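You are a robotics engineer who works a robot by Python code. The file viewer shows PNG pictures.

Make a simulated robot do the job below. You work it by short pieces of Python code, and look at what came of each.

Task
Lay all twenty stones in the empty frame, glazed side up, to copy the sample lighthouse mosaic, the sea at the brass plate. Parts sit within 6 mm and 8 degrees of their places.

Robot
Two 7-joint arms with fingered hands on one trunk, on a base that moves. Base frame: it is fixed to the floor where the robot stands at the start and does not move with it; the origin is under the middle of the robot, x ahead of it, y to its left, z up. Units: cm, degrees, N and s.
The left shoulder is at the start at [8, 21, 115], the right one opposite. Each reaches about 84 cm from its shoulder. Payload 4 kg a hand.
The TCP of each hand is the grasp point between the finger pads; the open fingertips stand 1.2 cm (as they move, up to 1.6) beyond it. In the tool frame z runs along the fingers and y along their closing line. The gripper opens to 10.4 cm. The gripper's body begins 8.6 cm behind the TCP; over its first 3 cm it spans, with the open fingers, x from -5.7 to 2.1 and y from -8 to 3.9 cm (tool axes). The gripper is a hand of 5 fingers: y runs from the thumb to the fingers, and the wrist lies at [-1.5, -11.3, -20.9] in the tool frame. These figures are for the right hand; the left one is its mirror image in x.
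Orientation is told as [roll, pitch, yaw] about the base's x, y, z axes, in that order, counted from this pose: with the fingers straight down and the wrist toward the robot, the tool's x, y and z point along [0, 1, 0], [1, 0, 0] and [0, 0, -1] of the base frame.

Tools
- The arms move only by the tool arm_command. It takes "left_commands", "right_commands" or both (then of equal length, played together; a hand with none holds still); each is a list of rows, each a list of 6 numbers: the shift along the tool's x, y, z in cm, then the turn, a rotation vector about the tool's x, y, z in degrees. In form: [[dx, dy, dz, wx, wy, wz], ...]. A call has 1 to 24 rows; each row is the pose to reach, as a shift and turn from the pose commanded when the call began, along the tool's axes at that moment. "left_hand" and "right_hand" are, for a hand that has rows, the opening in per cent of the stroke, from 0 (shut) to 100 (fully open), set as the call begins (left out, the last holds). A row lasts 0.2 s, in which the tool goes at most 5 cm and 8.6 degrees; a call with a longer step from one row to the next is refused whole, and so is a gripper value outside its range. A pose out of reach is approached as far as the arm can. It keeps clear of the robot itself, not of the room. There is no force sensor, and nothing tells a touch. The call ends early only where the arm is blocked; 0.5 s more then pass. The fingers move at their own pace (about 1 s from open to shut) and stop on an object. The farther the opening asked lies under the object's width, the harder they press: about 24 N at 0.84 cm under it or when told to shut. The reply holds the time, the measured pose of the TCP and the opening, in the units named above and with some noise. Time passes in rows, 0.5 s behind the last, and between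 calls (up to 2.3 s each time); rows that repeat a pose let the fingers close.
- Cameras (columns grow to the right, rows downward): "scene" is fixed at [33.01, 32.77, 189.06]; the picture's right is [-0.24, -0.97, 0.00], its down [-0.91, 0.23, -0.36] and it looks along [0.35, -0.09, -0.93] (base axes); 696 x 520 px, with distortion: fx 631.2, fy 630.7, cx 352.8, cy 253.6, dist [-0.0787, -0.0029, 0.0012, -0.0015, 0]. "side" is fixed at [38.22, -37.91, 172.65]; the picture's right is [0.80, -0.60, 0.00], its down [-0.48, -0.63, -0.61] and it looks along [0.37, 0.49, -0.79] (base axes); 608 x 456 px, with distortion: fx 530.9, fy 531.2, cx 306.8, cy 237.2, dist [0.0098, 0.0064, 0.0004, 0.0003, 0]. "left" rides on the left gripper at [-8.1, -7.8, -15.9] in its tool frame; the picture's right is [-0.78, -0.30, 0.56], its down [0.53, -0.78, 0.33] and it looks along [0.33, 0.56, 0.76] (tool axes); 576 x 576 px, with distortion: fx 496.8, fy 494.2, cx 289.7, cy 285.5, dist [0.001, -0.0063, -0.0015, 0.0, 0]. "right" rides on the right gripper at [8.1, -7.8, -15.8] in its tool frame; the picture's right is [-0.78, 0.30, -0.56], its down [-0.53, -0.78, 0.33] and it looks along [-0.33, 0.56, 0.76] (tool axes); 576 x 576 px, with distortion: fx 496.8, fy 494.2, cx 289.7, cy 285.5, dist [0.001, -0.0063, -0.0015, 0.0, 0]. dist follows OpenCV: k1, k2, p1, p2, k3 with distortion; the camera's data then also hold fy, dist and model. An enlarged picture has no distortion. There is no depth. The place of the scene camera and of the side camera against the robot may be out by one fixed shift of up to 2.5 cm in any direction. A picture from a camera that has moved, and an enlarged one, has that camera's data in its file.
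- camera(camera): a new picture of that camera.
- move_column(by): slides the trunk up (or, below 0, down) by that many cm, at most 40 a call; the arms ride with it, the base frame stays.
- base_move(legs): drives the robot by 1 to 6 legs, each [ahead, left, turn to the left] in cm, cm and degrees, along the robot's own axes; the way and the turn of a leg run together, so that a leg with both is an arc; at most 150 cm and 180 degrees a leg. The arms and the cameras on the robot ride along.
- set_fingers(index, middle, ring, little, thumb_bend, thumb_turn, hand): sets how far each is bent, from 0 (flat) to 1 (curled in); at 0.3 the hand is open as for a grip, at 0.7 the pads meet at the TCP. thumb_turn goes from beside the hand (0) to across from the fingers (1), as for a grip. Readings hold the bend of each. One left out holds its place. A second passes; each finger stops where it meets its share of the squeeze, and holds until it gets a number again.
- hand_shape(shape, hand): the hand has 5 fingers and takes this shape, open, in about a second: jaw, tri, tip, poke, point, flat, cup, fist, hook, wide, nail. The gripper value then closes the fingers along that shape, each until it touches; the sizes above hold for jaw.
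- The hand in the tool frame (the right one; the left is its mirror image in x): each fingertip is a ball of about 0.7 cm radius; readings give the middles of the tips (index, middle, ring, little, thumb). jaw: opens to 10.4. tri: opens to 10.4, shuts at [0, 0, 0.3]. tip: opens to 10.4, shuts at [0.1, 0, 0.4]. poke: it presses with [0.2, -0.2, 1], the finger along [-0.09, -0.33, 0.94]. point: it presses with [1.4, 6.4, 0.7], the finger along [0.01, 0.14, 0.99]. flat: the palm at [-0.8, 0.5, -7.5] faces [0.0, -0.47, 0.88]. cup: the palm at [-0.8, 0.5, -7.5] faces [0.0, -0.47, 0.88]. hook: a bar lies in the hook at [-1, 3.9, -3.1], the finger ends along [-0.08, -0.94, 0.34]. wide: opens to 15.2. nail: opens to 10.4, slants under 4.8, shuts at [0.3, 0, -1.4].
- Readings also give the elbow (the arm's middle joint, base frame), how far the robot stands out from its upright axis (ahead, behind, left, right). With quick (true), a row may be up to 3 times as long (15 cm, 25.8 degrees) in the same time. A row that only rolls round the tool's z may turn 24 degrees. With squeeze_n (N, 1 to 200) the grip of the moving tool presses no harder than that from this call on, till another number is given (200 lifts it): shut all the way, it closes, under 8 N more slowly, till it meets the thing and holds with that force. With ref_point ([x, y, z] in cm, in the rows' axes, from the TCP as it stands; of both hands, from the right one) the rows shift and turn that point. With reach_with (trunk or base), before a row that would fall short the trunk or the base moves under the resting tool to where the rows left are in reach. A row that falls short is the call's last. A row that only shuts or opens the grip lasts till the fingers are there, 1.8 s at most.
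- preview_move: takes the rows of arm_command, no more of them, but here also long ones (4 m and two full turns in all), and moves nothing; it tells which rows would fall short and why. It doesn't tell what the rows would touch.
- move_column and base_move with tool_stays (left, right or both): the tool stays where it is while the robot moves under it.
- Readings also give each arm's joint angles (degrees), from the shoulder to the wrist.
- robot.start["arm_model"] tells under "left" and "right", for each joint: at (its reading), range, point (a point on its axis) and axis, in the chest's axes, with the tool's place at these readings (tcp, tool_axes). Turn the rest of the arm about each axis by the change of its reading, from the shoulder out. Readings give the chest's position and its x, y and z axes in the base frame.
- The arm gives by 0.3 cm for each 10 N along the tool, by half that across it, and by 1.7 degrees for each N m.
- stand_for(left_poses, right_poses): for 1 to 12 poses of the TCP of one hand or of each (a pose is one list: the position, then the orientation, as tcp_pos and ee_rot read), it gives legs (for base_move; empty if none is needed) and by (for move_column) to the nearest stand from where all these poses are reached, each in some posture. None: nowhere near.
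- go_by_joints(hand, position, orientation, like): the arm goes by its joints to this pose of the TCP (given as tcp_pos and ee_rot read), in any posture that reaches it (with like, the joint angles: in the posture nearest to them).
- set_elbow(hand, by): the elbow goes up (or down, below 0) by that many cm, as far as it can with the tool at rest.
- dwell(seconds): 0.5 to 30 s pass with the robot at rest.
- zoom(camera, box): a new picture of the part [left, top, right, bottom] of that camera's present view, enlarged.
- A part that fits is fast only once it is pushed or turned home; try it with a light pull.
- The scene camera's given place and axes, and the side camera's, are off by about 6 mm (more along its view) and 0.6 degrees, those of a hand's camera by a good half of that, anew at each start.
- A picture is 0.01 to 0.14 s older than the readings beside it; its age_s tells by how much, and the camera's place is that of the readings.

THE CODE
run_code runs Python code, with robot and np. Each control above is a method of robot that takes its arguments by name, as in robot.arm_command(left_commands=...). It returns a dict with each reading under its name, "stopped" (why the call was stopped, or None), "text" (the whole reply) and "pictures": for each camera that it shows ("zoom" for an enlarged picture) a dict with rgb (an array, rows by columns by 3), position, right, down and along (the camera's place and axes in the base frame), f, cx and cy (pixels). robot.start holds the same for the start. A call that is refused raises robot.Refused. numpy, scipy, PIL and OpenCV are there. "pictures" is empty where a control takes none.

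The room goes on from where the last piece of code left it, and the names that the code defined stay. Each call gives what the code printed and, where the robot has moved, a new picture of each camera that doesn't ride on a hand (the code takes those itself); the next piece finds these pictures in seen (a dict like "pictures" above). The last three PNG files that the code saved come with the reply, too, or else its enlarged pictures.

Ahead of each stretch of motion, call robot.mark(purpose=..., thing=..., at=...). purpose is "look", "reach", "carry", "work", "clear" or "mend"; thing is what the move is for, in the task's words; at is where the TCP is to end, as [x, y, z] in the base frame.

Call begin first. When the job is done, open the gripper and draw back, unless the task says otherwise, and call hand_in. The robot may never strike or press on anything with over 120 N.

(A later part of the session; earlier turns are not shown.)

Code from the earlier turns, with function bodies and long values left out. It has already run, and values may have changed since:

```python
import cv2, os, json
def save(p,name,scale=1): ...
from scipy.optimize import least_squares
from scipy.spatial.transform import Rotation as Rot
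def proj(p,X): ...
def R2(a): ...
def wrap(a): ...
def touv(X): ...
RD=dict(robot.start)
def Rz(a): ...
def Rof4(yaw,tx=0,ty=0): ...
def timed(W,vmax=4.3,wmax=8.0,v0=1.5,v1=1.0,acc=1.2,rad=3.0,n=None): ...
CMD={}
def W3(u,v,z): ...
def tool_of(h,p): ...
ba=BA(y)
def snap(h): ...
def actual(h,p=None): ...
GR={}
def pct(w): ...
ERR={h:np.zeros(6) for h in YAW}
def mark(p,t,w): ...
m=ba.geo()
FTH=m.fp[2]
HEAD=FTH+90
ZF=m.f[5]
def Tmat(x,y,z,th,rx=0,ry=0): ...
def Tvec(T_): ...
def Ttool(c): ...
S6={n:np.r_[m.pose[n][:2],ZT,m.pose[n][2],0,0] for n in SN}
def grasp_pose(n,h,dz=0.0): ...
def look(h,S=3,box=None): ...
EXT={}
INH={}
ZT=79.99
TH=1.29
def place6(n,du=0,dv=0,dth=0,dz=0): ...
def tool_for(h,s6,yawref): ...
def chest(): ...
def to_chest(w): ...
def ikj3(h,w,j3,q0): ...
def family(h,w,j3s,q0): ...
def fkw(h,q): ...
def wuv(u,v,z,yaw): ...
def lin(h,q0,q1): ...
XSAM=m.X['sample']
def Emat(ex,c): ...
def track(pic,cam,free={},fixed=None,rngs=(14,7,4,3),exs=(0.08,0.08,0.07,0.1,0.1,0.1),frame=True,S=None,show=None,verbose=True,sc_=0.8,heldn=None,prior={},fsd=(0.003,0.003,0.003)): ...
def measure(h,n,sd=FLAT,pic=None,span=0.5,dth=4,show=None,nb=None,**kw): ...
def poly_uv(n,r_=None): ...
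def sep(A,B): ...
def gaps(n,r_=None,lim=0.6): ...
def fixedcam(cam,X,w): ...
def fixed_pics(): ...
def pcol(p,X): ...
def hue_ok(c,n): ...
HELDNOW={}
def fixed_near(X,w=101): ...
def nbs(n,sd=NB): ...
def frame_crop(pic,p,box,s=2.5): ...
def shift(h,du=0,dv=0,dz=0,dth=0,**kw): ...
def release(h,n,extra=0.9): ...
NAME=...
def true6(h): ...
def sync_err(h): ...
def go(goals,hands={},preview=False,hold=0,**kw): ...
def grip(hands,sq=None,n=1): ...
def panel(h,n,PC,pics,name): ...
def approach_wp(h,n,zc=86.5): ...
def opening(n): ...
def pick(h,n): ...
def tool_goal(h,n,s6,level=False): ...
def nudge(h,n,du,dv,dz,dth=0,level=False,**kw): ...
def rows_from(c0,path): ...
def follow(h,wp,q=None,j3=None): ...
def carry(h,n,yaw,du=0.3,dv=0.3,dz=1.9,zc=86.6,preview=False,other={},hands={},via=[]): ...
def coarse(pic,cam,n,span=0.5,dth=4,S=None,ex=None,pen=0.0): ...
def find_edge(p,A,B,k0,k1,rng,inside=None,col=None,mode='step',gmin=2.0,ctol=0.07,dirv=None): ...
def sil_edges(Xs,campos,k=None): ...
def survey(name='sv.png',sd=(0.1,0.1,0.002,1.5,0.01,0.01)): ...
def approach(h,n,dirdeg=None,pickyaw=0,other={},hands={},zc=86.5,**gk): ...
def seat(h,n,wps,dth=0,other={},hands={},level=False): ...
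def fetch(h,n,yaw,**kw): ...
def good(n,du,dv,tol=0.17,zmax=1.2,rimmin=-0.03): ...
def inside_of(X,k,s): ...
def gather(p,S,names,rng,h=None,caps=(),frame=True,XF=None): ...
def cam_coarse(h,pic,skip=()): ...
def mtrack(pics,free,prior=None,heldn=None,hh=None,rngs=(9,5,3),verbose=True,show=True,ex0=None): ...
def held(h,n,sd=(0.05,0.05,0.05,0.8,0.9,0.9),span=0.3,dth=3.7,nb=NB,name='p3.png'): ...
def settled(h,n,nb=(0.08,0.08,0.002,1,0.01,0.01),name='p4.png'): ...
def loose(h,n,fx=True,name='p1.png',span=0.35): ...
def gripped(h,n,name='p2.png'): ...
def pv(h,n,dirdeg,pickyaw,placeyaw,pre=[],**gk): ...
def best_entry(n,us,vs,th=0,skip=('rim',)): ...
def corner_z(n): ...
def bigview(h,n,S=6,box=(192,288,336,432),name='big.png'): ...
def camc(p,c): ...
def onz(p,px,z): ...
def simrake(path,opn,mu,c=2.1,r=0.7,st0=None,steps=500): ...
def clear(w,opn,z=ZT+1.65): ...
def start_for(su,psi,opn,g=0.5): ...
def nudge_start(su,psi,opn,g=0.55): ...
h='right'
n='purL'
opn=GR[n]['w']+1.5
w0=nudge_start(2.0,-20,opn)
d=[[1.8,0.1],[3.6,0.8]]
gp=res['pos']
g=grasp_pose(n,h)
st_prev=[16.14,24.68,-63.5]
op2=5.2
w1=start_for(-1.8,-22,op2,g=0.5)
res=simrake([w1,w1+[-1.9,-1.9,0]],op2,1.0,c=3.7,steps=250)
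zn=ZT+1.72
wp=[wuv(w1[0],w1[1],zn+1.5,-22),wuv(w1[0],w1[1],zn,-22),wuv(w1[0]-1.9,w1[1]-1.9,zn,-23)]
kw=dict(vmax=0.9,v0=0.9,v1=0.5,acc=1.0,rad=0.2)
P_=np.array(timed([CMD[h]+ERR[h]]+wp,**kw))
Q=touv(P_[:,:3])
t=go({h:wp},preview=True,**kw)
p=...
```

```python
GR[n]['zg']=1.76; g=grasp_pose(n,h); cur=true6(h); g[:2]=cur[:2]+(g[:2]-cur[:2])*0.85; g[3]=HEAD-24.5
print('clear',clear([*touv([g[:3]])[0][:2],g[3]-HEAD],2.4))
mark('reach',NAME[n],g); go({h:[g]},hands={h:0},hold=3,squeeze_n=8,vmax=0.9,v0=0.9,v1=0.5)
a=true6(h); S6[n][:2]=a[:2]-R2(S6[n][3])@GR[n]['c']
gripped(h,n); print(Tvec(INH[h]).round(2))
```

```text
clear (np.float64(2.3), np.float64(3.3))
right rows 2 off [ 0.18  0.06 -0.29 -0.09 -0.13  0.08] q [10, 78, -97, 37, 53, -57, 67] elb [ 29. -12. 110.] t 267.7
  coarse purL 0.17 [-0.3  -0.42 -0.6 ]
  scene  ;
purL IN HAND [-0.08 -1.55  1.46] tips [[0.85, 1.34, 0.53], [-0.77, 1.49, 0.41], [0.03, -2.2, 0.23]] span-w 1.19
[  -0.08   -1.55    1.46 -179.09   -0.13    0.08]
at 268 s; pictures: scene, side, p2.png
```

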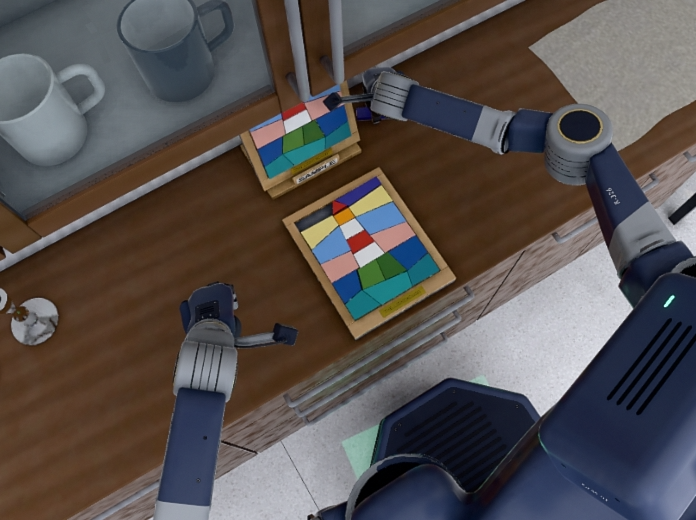

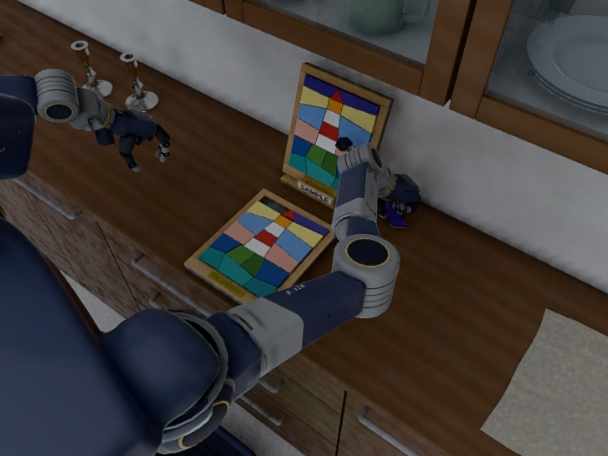

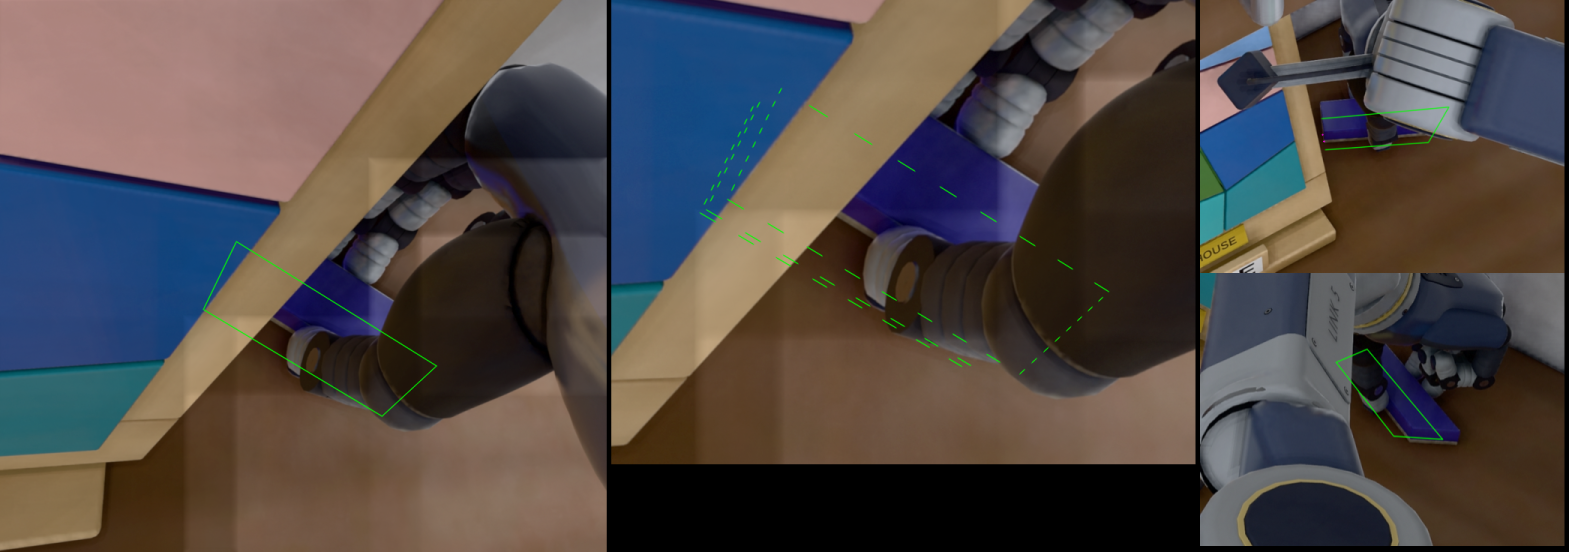

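```python
a=actual(h); R_=R2(a[3]); S6[n][:2]=a[:2]+R_@[-0.25,0.1]; S6[n][3]=a[3]-90+1.0; S6[n][2]=ZT; S6[n][4:]=0
EXT[h]=EXT[h]*0
gripped(h,n); print(Tvec(INH[h]).round(2), true6(h)[2]-ZT, actual(h)[2]-ZT, EXT[h].round(2))
```

```text
coarse purL 0.32 [ 0.06 -0.24 -2.4 ]
  right [ 0.04 -0.01  0.02] ;  scene  purL:20/0.4;  side  purL:27/0.2;
   purL change [ 0.11 -0.25 -0.   -1.74  0.11  0.15]
purL IN HAND [-0.14 -0.28  1.49] tips [[0.85, 1.34, 0.53], [-0.77, 1.49, 0.41], [0.03, -2.2, 0.23]] span-w 1.19
[  -0.14   -0.28    1.49 -179.25   -0.32   -0.01] 1.485410904341009 1.4656912068199688 [ 0.04 -0.01  0.02 -0.01 -0.02  0.01]
at 268 s; pictures: p2.png
```

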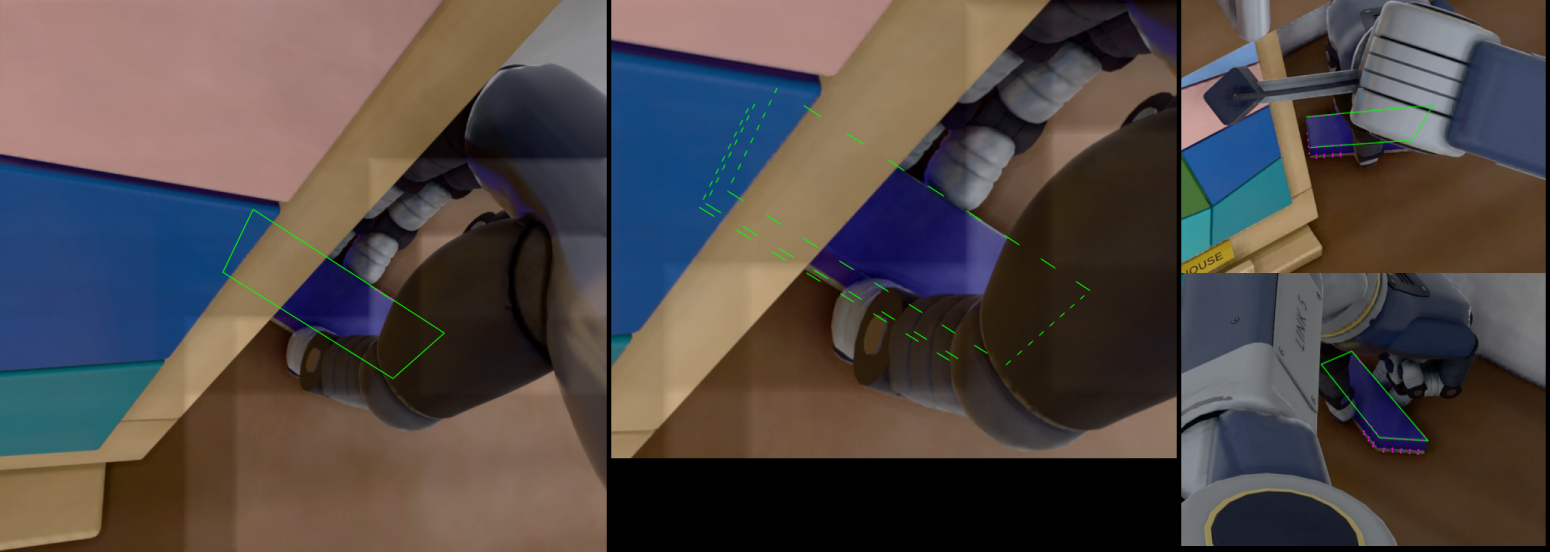

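```python
mark('mend',NAME[n],CMD[h]+[0,0,0.27,0,0,0])
grip({h:pct(GR[n]['w']+0.6)}); print('z after opening',actual(h)[2]-ZT)
dz=1.74-(actual(h)[2]+0.03-ZT); print(dz)
if dz>0.08: shift(h,dz=dz)
print('z',actual(h)[2]-ZT, RD['right_fingertips'])
```

```text
z after opening 1.4347296188757497
0.2752703811242492
right rows 1 off [-0.14  0.03  0.11 -0.05  0.05 -0.07] q [10, 78, -97, 37, 53, -57, 67] elb [ 29. -12. 110.] t 269.5
z 1.8716316532235595 [[0.85, 2.21, 0.55], [-0.84, 2.14, 0.35], [-2.48, -0.7, -5.6], [-3.62, -0.79, -6.21], [-0.08, -2.5, 0.31]]
at 269 s; pictures: scene, side
```

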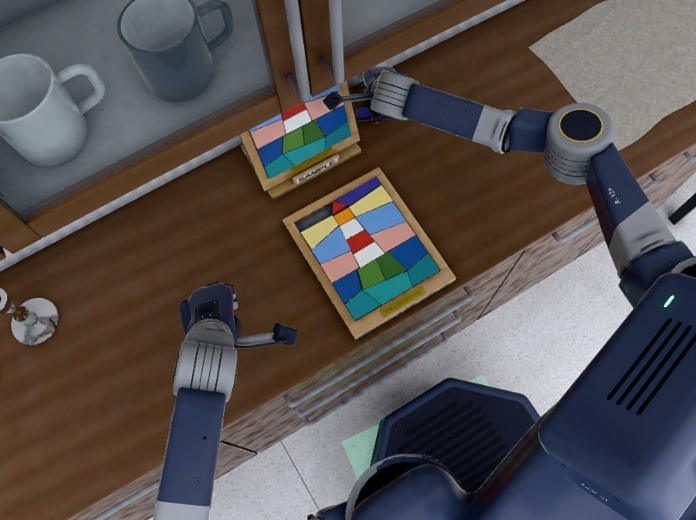

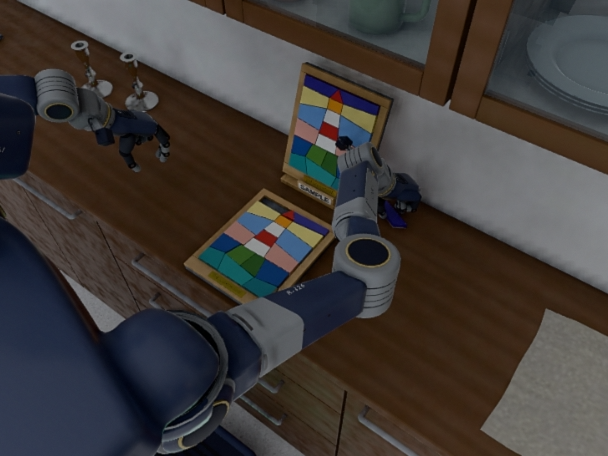

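```python
zs=[]
for i in range(6):
    p=snap(h); pt,Rt=tool_of(h,p); zs.append(pt[2]-ZT)
print(np.round(zs,2))
loose(h,n,name='p1.png')
```

```text
[1.87 1.87 1.87 1.87 1.87 1.87]
  coarse purL 0.4 [-0.09 -0.24 -1.2 ]
  right [0.   0.01 0.06] purL:6/0.7;  scene  purL:23/0.4;  side  purL:34/0.2;
   purL change [-0.02 -0.   -0.   -0.89  0.    0.  ]
purL tcp over counter 1.94 hand off grasp [ 0.24  0.14  0.18  1.61 -0.12 -0.01]
at 269 s; pictures: p1.png
```

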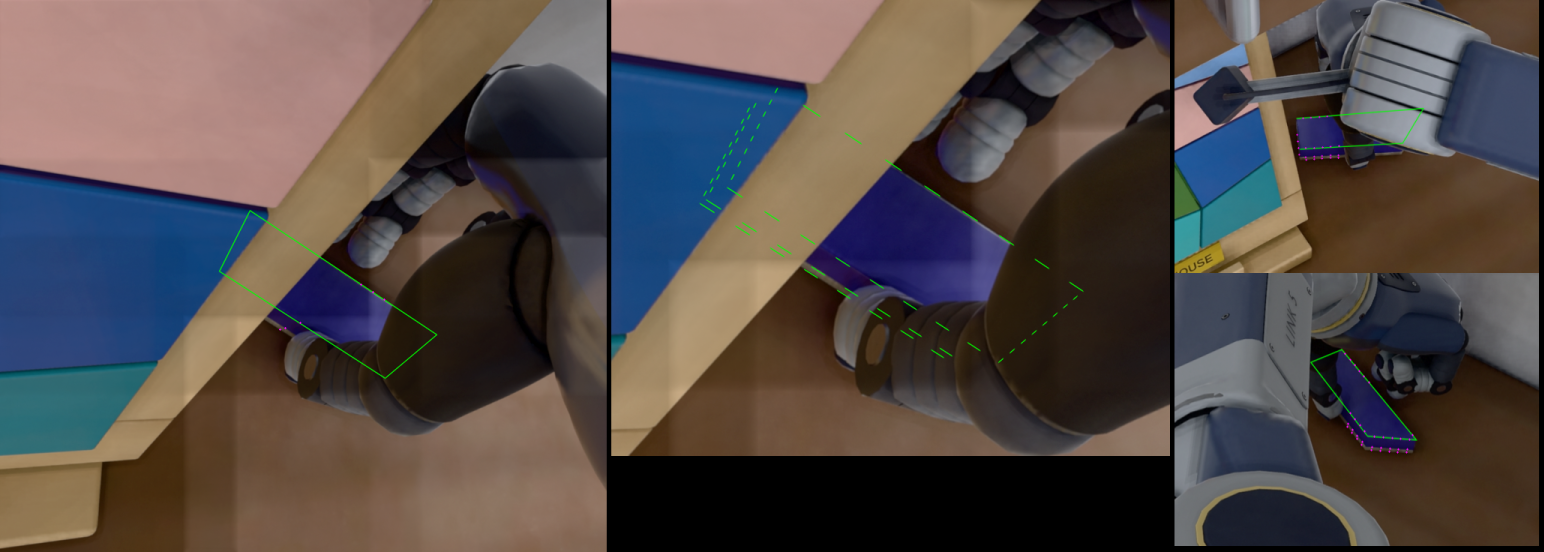

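```python
mark('reach',NAME[n],CMD[h]); grip({h:0},sq=8)
gripped(h,n); print(Tvec(INH[h]).round(2), true6(h)[2]-ZT, actual(h)[2]-ZT, EXT[h].round(2))
p=look(h); c=ba.cam(dict(cam=h,p=p,tag='_',stand=0),ba.d,ba.sh,ba.st,{'_':np.zeros(6)})
im=(255*(p['rgb']/255.)**0.8).astype(np.uint8); q=proj(c,XSAM); dep=(XSAM-np.array(c['position']))@np.array(c['along'])
for k,a in enumerate(q):
    if dep[k]>1 and 0<a[0]<im.shape[1] and 0<a[1]<im.shape[0]: cv2.circle(im,tuple(a.round().astype(int).tolist()),3,(0,255,0),-1); print(k,a.round(1),touv([XSAM[k]]).round(2),dep[k].round(1))
save(im,'s.png'); pS,cS=p,c
```

```text
coarse purL 0.36 [ 0.15 -0.42  3.6 ]
  right [ 0.06 -0.01  0.02] ;  scene  purL:19/0.3;  side  purL:28/0.2;
   purL change [ 0.27 -0.05  0.    1.25 -0.07  0.13]
purL IN HAND [-0.18 -0.05  1.89] tips [[0.89, 1.52, 0.5], [-0.78, 1.51, 0.36], [-0.04, -1.9, 0.23]] span-w 0.99
[  -0.18   -0.05    1.89 -179.67   -0.37    0.  ] 1.8914637743677218 1.8662871774821639 [ 0.06 -0.01  0.02 -0.01 -0.02  0.01]
1 [ 229.1 1081. ] [[ 8.99 19.89 84.45]] 12.1
11 [393.8 865.6] [[ 8.99 21.11 88.25]] 9.6
12 [671.1 503. ] [[ 9.   22.34 92.06]] 7.2
36 [ 223.9 1079.1] [[ 8.93 19.9  84.5 ]] 12.0
at 271 s; pictures: scene, side, p2.png, s.png
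```

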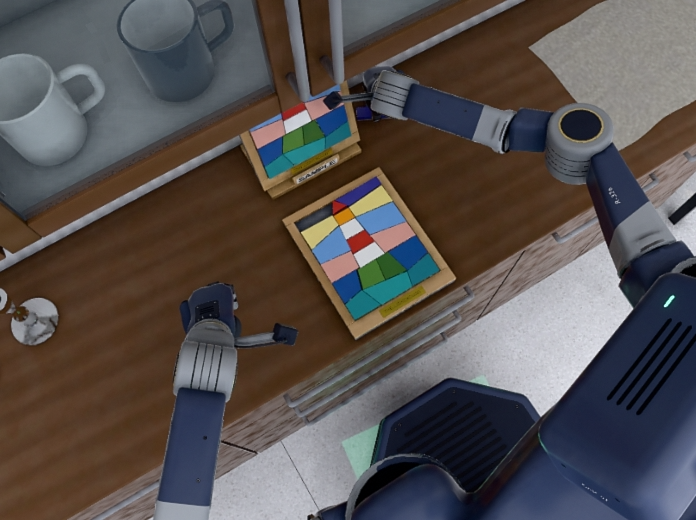

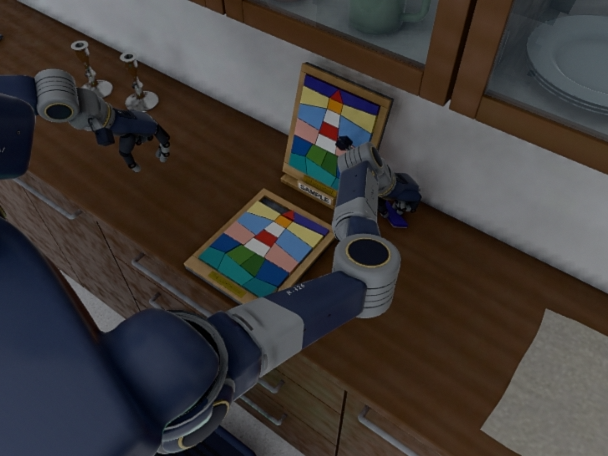

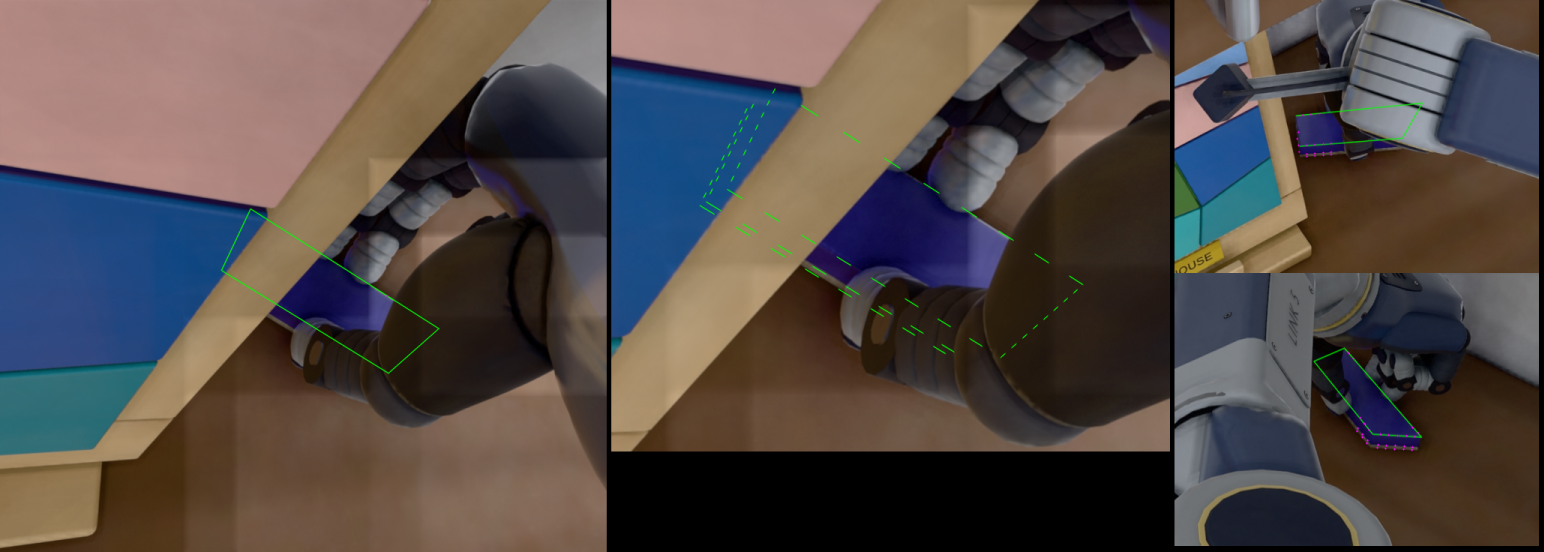

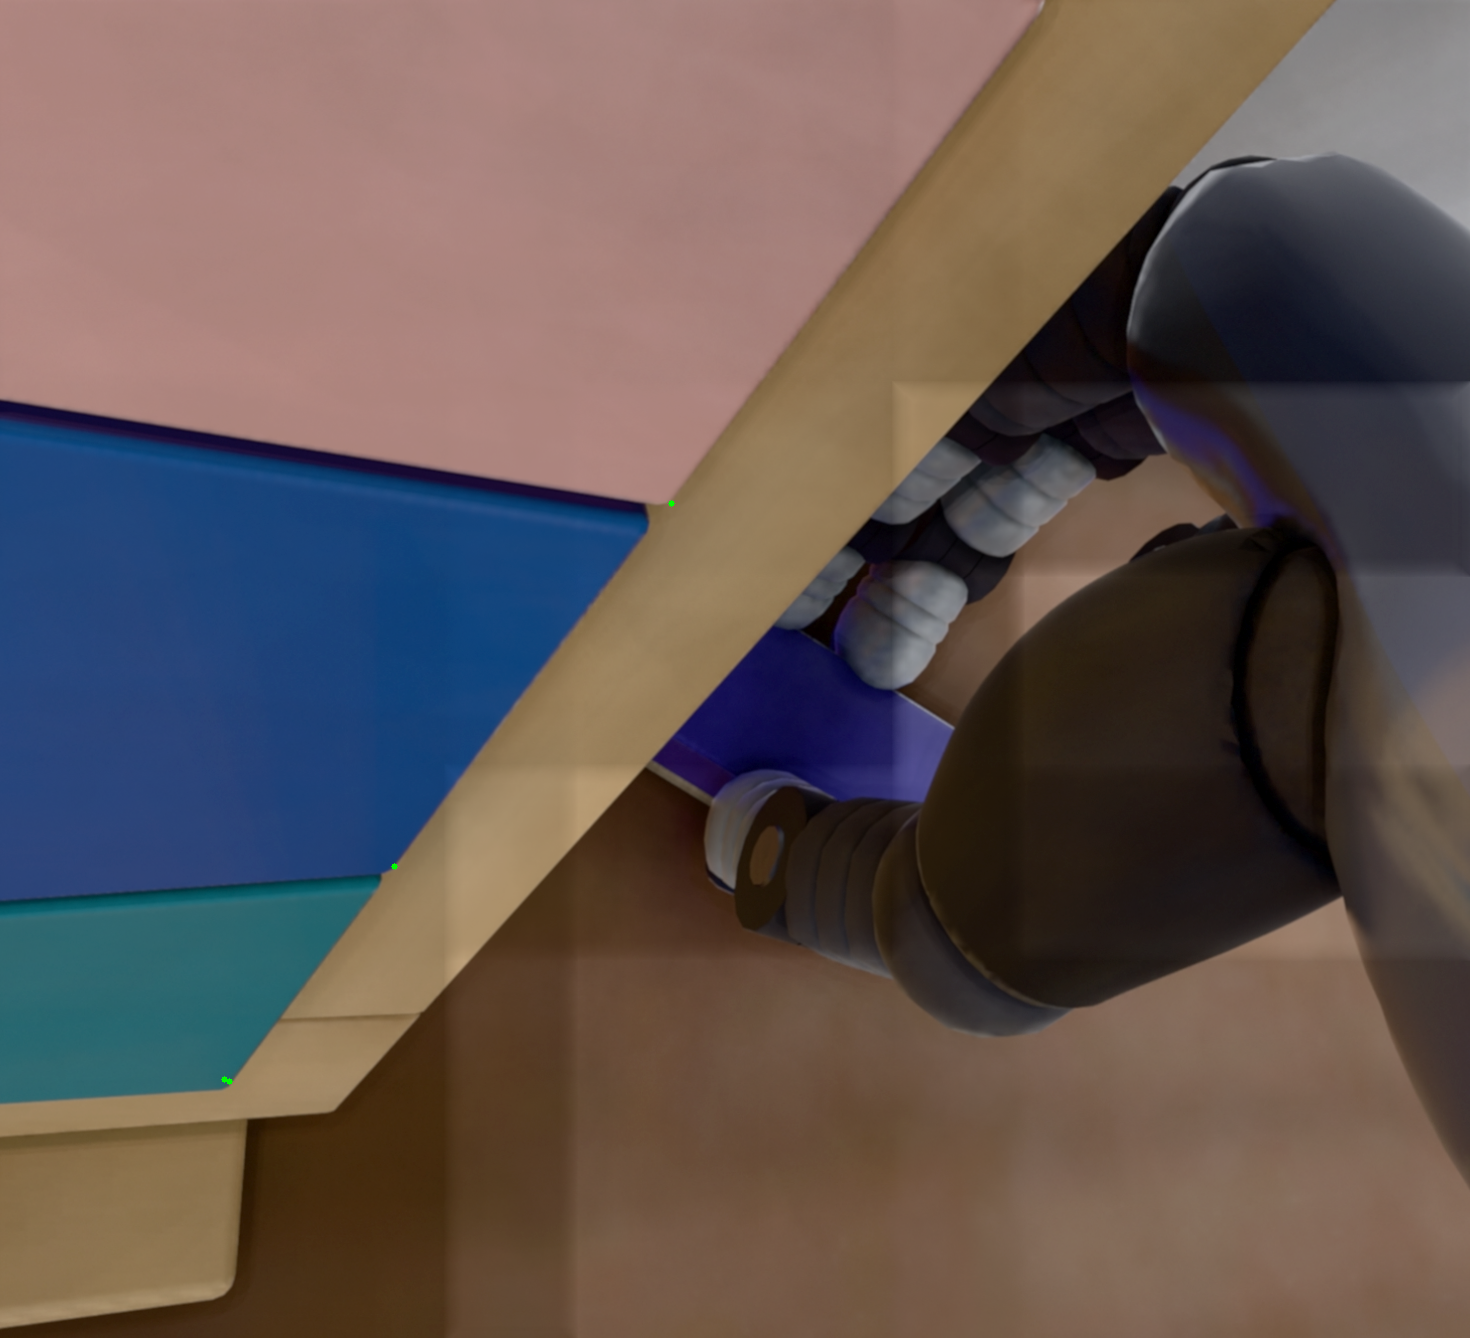

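```python
c=CMD[h]+ERR[h]; q=touv([c[:3]])[0]; print(q.round(2))
wp=[wuv(q[0]+0.1,q[1]-0.4,84.6,-24),wuv(16.0,14.5,85.4,-14)]
kw=dict(wmax=8.45,v0=0.9,v1=1.4,acc=1.2,rad=1.5)
t=go({h:wp},preview=True,**kw); print(t)
if 'every row' in t:
    mark('carry',NAME[n],tool_for(h,place6(n,-0.2,0.35,0,1.9),HEAD)); go({h:wp},**kw)
    held(h,n,sd=(0.12,0.12,0.1,1.5,1.5,1.5)); print(Tvec(INH[h]).round(2),RD['right_fingertips'])
```

```text
[16.85 24.18 81.88]
every row is in reach
right rows 6 off [ 0.18  0.03  0.02 -0.09  0.33  0.22] q [29, 84, -100, 76, 50, -65, 74] elb [ 38. -15. 112.] t 272.4
  coarse purL 0.84 [ 0.   -0.03  0.6 ]
  right [-0.2   0.05  0.14] purL:36/0.6 frame:7/0.1 yelR:3/0.1 purR:5/1.0;  scene  purL:25/0.3;
   purL change [ 0.07 -0.08 -0.23 -0.2  -0.23  1.37]
purL REL [ 21.3    4.65   2.26 -14.26  -0.09   2.13] slip [ 0.1   0.07 -0.23  0.1  -1.38 -0.17] gaps {'rimR': -11.79, 'rimT': -5.44} tcp over floor 4.39
[  -0.28    0.02    2.13 -179.78   -1.75    0.17] [[0.89, 1.52, 0.5], [-0.78, 1.51, 0.36], [-2.44, -0.41, -6.62], [-3.71, -0.49, -7.1], [-0.04, -1.9, 0.23]]
at 272 s; pictures: scene, side, p3.png
```

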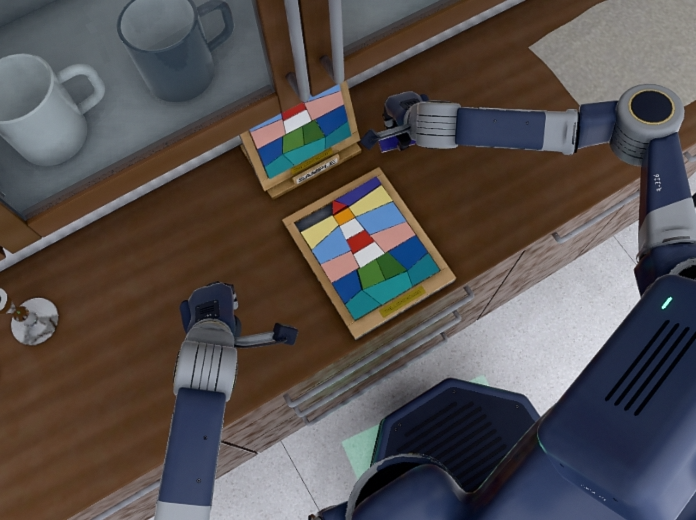

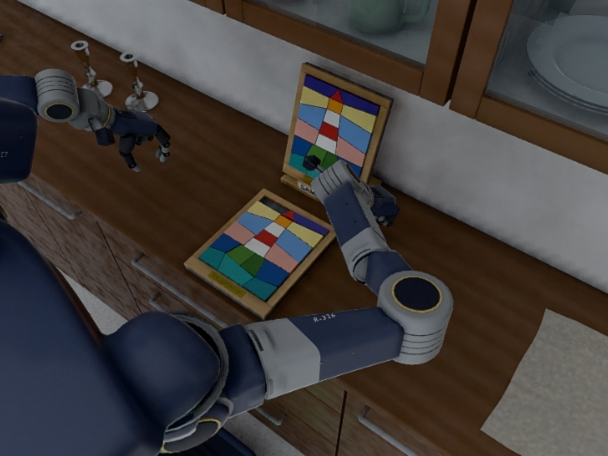

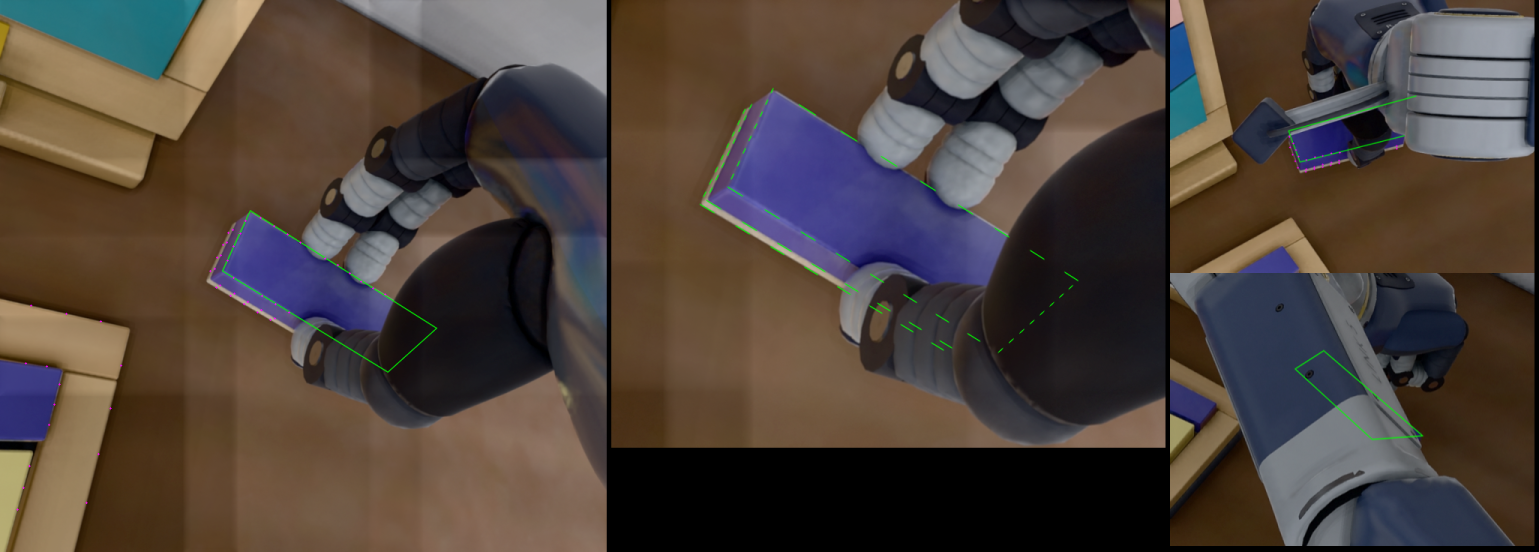

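```python
g=tool_for(h,place6(n,-0.2,0.35,0,1.9),HEAD); g[4:]*=0.5; b=g.copy(); b[2]=max(85.5,g[2]); print(touv([g[:3]]).round(2),g[3]-HEAD,g[4:])
kw=dict(wmax=8.45,v0=1.4,v1=1.0,acc=1.4,rad=1.0,vmax=4.0)
t=go({h:[b,g]},preview=True,**kw); print(t)
if 'every row' in t:
    mark('carry',NAME[n],g); go({h:[b,g]},**kw); held(h,n); print(Tvec(INH[h]).round(2),corner_z(n),RD['right_fingertips'])
```

```text
[[-5.59 10.05 85.2 ]] 0.23521448612790152 [-0.87527106  0.08260649]
every row is in reach
right rows 8 off [-0.14  0.1  -0.29 -0.03  0.08 -0.34] q [0, 82, -98, 68, 48, -69, 80] elb [ 24. -11. 111.] t 274.4
  coarse purL 0.25 [0. 0. 0.]
  right [ 0.04 -0.09  0.07] frame:17/0.9 sample:3/0.8 skyL:17/0.7 yelL:23/0.3 oran:5/0.3;  scene  ;  side  ;
purL REL [-0.21  0.23  1.8  -0.02 -0.43  0.16] slip [ 0.1   0.07 -0.12  0.07 -0.69 -0.04] gaps {'yelL': 0.39, 'redT': 0.22, 'rimL': -0.09, 'rimT': -0.11} tcp over floor 3.81
[  -0.28    0.02    2.01 -179.74   -1.06    0.04] [1.78 1.82 1.82 1.77] [[0.89, 0.3, 0.37], [-0.91, 0.39, 0.27], [-2.61, -0.69, -5.77], [-3.57, -0.76, -6.37], [0.02, -0.45, 0.17]]
at 274 s; pictures: scene, side, p3.png
```

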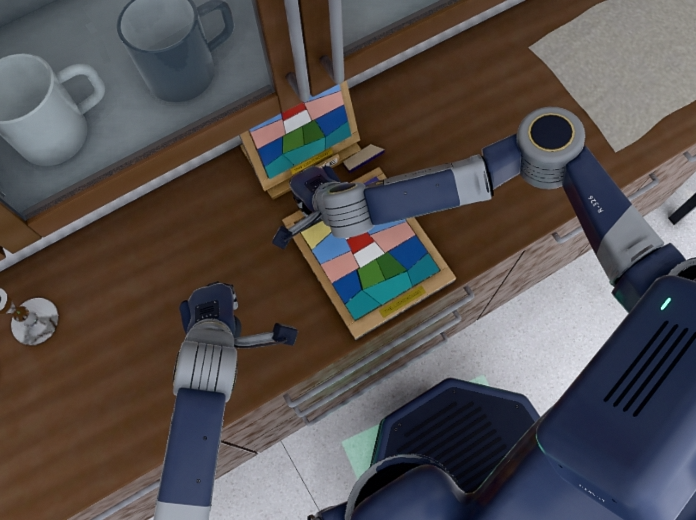

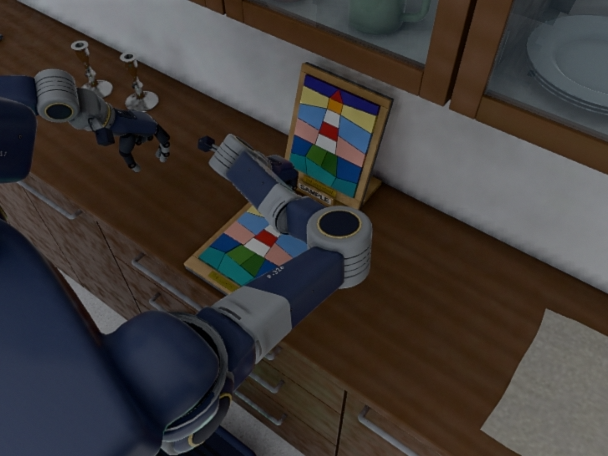

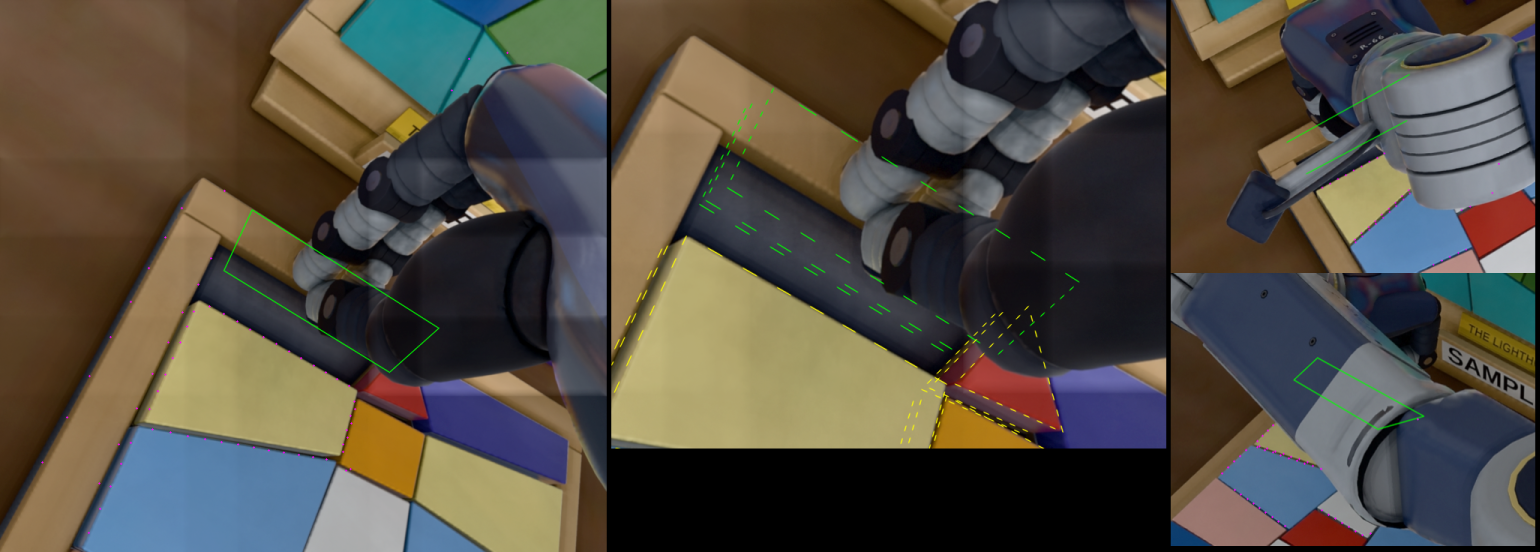

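```python
HELDNOW.pop('right',None)
pa=fixedcam('scene',W3(9,15,81),116)[0]; pb=fixedcam('side',W3(9,15,81),101)[0]
ca,cb=camc(pa,'scene'),camc(pb,'side')
save((255*(pa['rgb']/255.)**0.75).astype(np.uint8),'a.png',1.5); save((255*(pb['rgb']/255.)**0.75).astype(np.uint8),'b.png')
```

```text
at 274 s; pictures: a.png, b.png
```

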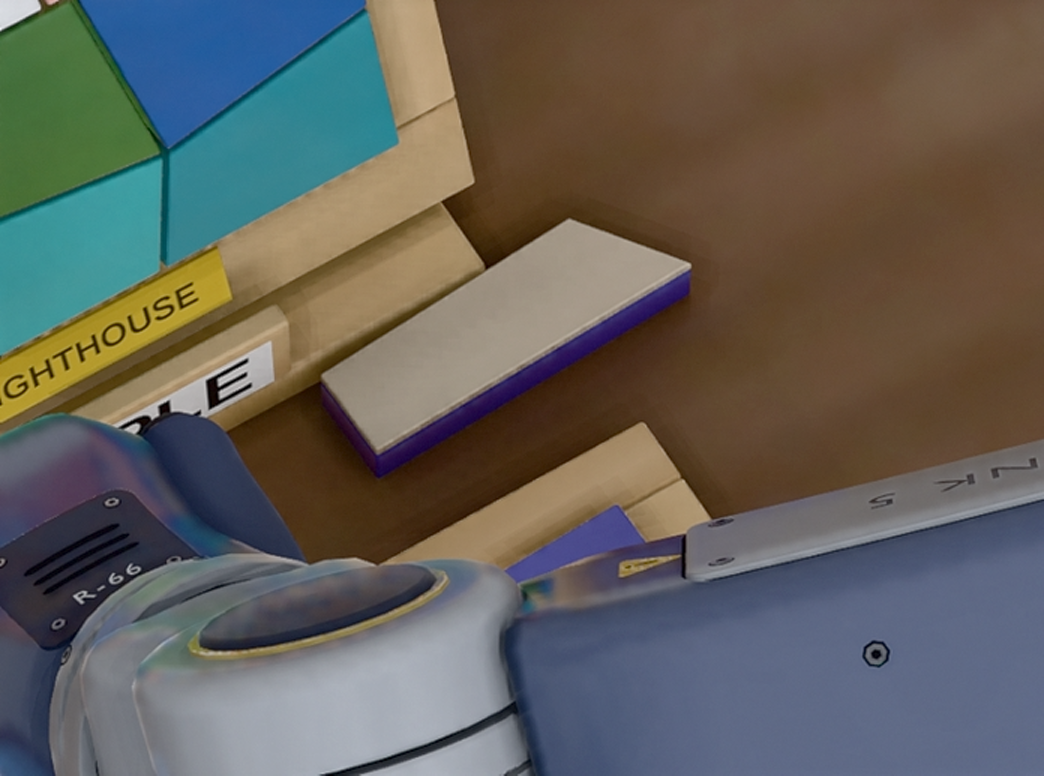

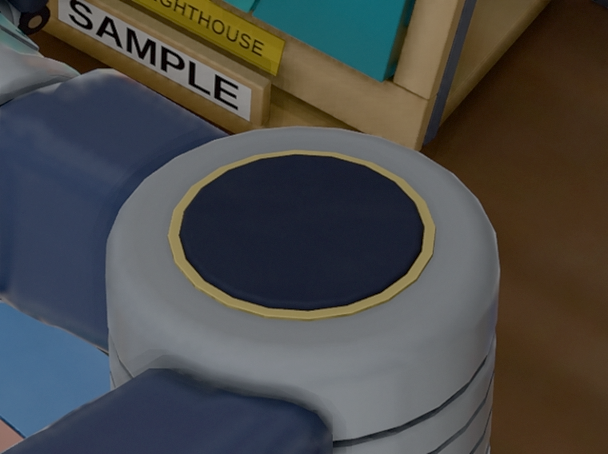

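```python
cs=np.array([onz(ca,((x+0.5)/1.5-0.5,(y+0.5)/1.5-0.5),ZT+TH) for x,y in((322,376),(569,219),(691,267),(379,452))]); print(cs)
print(np.linalg.norm(np.diff(np.vstack([cs,cs[:1]]),axis=0),axis=1).round(2))
print('bottom corner D',onz(ca,(381/1.5,477/1.5),ZT),'C',onz(ca,(690/1.5,294/1.5),ZT))
for z in(1.0,1.2,1.5): print('base top front right',z,onz(ca,(484/1.5,266/1.5),ZT+z))
print('frame corner',onz(ca,(642/1.5,422/1.5),ZF+0.7))
for z in(1.5,2,2.5,3): print('label top right',z,onz(ca,(287/1.5,320/1.5),ZT+z), 'sample frame corner',onz(ca,(472/1.5,181/1.5),ZT+z))
print(RD['right_fingertips'],RD['right_grip_width']); print({k:v for k,v in RD.items() if 'chest' in k or 'stands' in k})
```

```text
[[ 5.44 17.47 81.28]
 [12.08 17.99 81.28]
 [13.74 15.56 81.28]
 [ 5.54 15.23 81.28]]
[6.66 2.94 8.21 2.24]
bottom corner D [ 5.6  15.27 79.99] C [13.79 15.59 79.99]
base top front right 1.0 [ 9.96 18.09 80.99]
base top front right 1.2 [ 9.9  18.   81.19]
base top front right 1.5 [ 9.81 17.85 81.49]
frame corner [10.62 12.6  81.88]
label top right 1.5 [ 5.44 18.95 81.49] sample frame corner [10.69 19.81 81.49]
label top right 2 [ 5.31 18.7  81.99] sample frame corner [10.54 19.56 81.99]
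label top right 2.5 [ 5.18 18.45 82.49] sample frame corner [10.39 19.3  82.49]
label top right 3 [ 5.06 18.2  82.99] sample frame corner [10.24 19.05 82.99]
[[0.89, 0.3, 0.37], [-0.91, 0.39, 0.27], [-2.61, -0.69, -5.77], [-3.57, -0.76, -6.37], [0.02, -0.45, 0.17]] 0.0
{'stands out': [63.2, 27.0, 57.4, 29.5], 'chest position': [26.84, 6.08, 114.99], 'chest axes': [[0.9549, 0.297, -0.0027], [-0.297, 0.9549, -0.0012], [0.0022, 0.002, 1.0]]}
at 274 s; pictures: none, as the robot has not moved
```

```python
Pg=m.poly['purL']; Pf=Pg*[1,-1]
cw=np.array([W3(*c_[:2],0)[:2] for c_ in cs]); A_=Pf-Pf.mean(0); B_=cw-cw.mean(0)
th=np.degrees(np.arctan2((A_[:,0]*B_[:,1]-A_[:,1]*B_[:,0]).sum(),(A_*B_).sum())); xy=cw.mean(0)-R2(th)@Pf.mean(0)
FLIP=np.diag([1.,-1,-1,1]); TS=Tmat(*xy,ZT+TH,th)@FLIP
def pverts(T_): return np.vstack([np.c_[Pg,np.zeros(4)],np.c_[Pg,np.full(4,TH)]])@T_[:3,:3].T+T_[:3,3]
print(touv([TS[:3,3]]).round(2),wrap(th-FTH),(touv(pverts(TS))[:4]-cs).round(2))
S6['purL']=np.r_[W3(60,-60,0)[:2],ZT,0,0,0]
# pinch in stone coordinates: index on the square end, thumb on the slanted end
ci=np.array([Pg[0,0]+0.04,0.50]); tt=0.47; ct=Pg[1]+(Pg[2]-Pg[1])*tt; ns=np.array([0.836,-0.549]); ct=ct-0.04*ns
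bi=ci+[-0.72,0]; bt=ct+0.85*ns; yv=(bi-bt)/np.linalg.norm(bi-bt); print('span',np.linalg.norm(bi-bt).round(2),'skew',np.degrees(np.arctan2(yv[1],-yv[0])).round(1),'contact line',np.degrees(np.arctan2((ci-ct)[1],-(ci-ct)[0])).round(1))
def pinch_pose(T_,lean=-48,hgt=1.08,tipmid=np.array([0.1,-0.06,0.35])):
    mid=T_@np.r_[(bi+bt)/2,TH-hgt,1]; yw=T_[:3,:3]@np.r_[yv,0]; yaw=HEAD+100+wrap(np.degrees(np.arctan2(yw[1],yw[0]))-HEAD-100)
    R=Rof4(yaw,0,lean); return np.r_[mid[:3]-R@tipmid,yaw,0,lean]
PP=pinch_pose(TS); print(touv([PP[:3]]).round(2),PP[3]-HEAD)
HS=np.linalg.inv(Ttool(PP))@TS
def stand_T(u,v,ang,lift=0.3,over=0):
    e=(Pg[1]-Pg[0]); tl=np.degrees(np.arctan2(e[1],e[0]))
    T_=np.eye(4); T_[:3,:3]=Rz(FTH+ang)@Rot.from_euler('x',90-over,degrees=True).as_matrix()@Rz(-tl); T_[:3,3]=W3(u,v,0); T_[2,3]+=ZT+lift-pverts(T_)[:,2].min(); return T_
def to6b(T_,yawref):
    R=T_[:3,:3]; f=lambda z: Rot.from_matrix(Rof4(*z).T@R).as_rotvec()
    z=least_squares(f,[yawref,0,0]).x; return np.r_[T_[:3,3],z]
for ang in(-45,-70,-90):
    TE=stand_T(27,3,ang); E=to6b(TE@np.linalg.inv(HS),HEAD+100+ang); print(ang,touv([E[:3]]).round(2),(E[3:]-[HEAD,0,0]).round(1),'thumb/index z',[(Ttool(E)@np.array([0.1,y,0.35,1]))[2].round(2)-ZT for y in(-4.4,4.3)])
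    up=lambda w,dz:w+[0,0,dz,0,0,0]
    mid=up(PP,2.5); mid[:3]=W3(19,13,mid[2])
    print(go({'right':[up(CMD['right'],1),up(PP,3.5),PP,up(PP,2.5),mid,up(E,2),E]},preview=True))
```

```text
[[ 9.26 16.52 81.28]] 2.5660834147657567 [[-0.05  0.05  0.  ]
 [ 0.01 -0.01  0.  ]
 [ 0.09  0.    0.  ]
 [-0.04 -0.04  0.  ]]
span 8.9 skew 7.1 contact line 4.9
[[ 9.15 16.37 81.38]] 99.66660112993628
-45 [[26.98  3.16 81.69]] [47.2 -6.3 41.8] thumb/index z [np.float64(1.0700000000000074), np.float64(1.940000000000012)]
every row is in reach
-70 [[27.05  3.15 81.69]] [22.2 -6.3 41.8] thumb/index z [np.float64(1.0700000000000074), np.float64(1.940000000000012)]
every row is in reach
-90 [[27.1   3.12 81.69]] [ 2.2 -6.3 41.8] thumb/index z [np.float64(1.0700000000000074), np.float64(1.940000000000012)]
every row is in reach
at 274 s; pictures: scene, side
```

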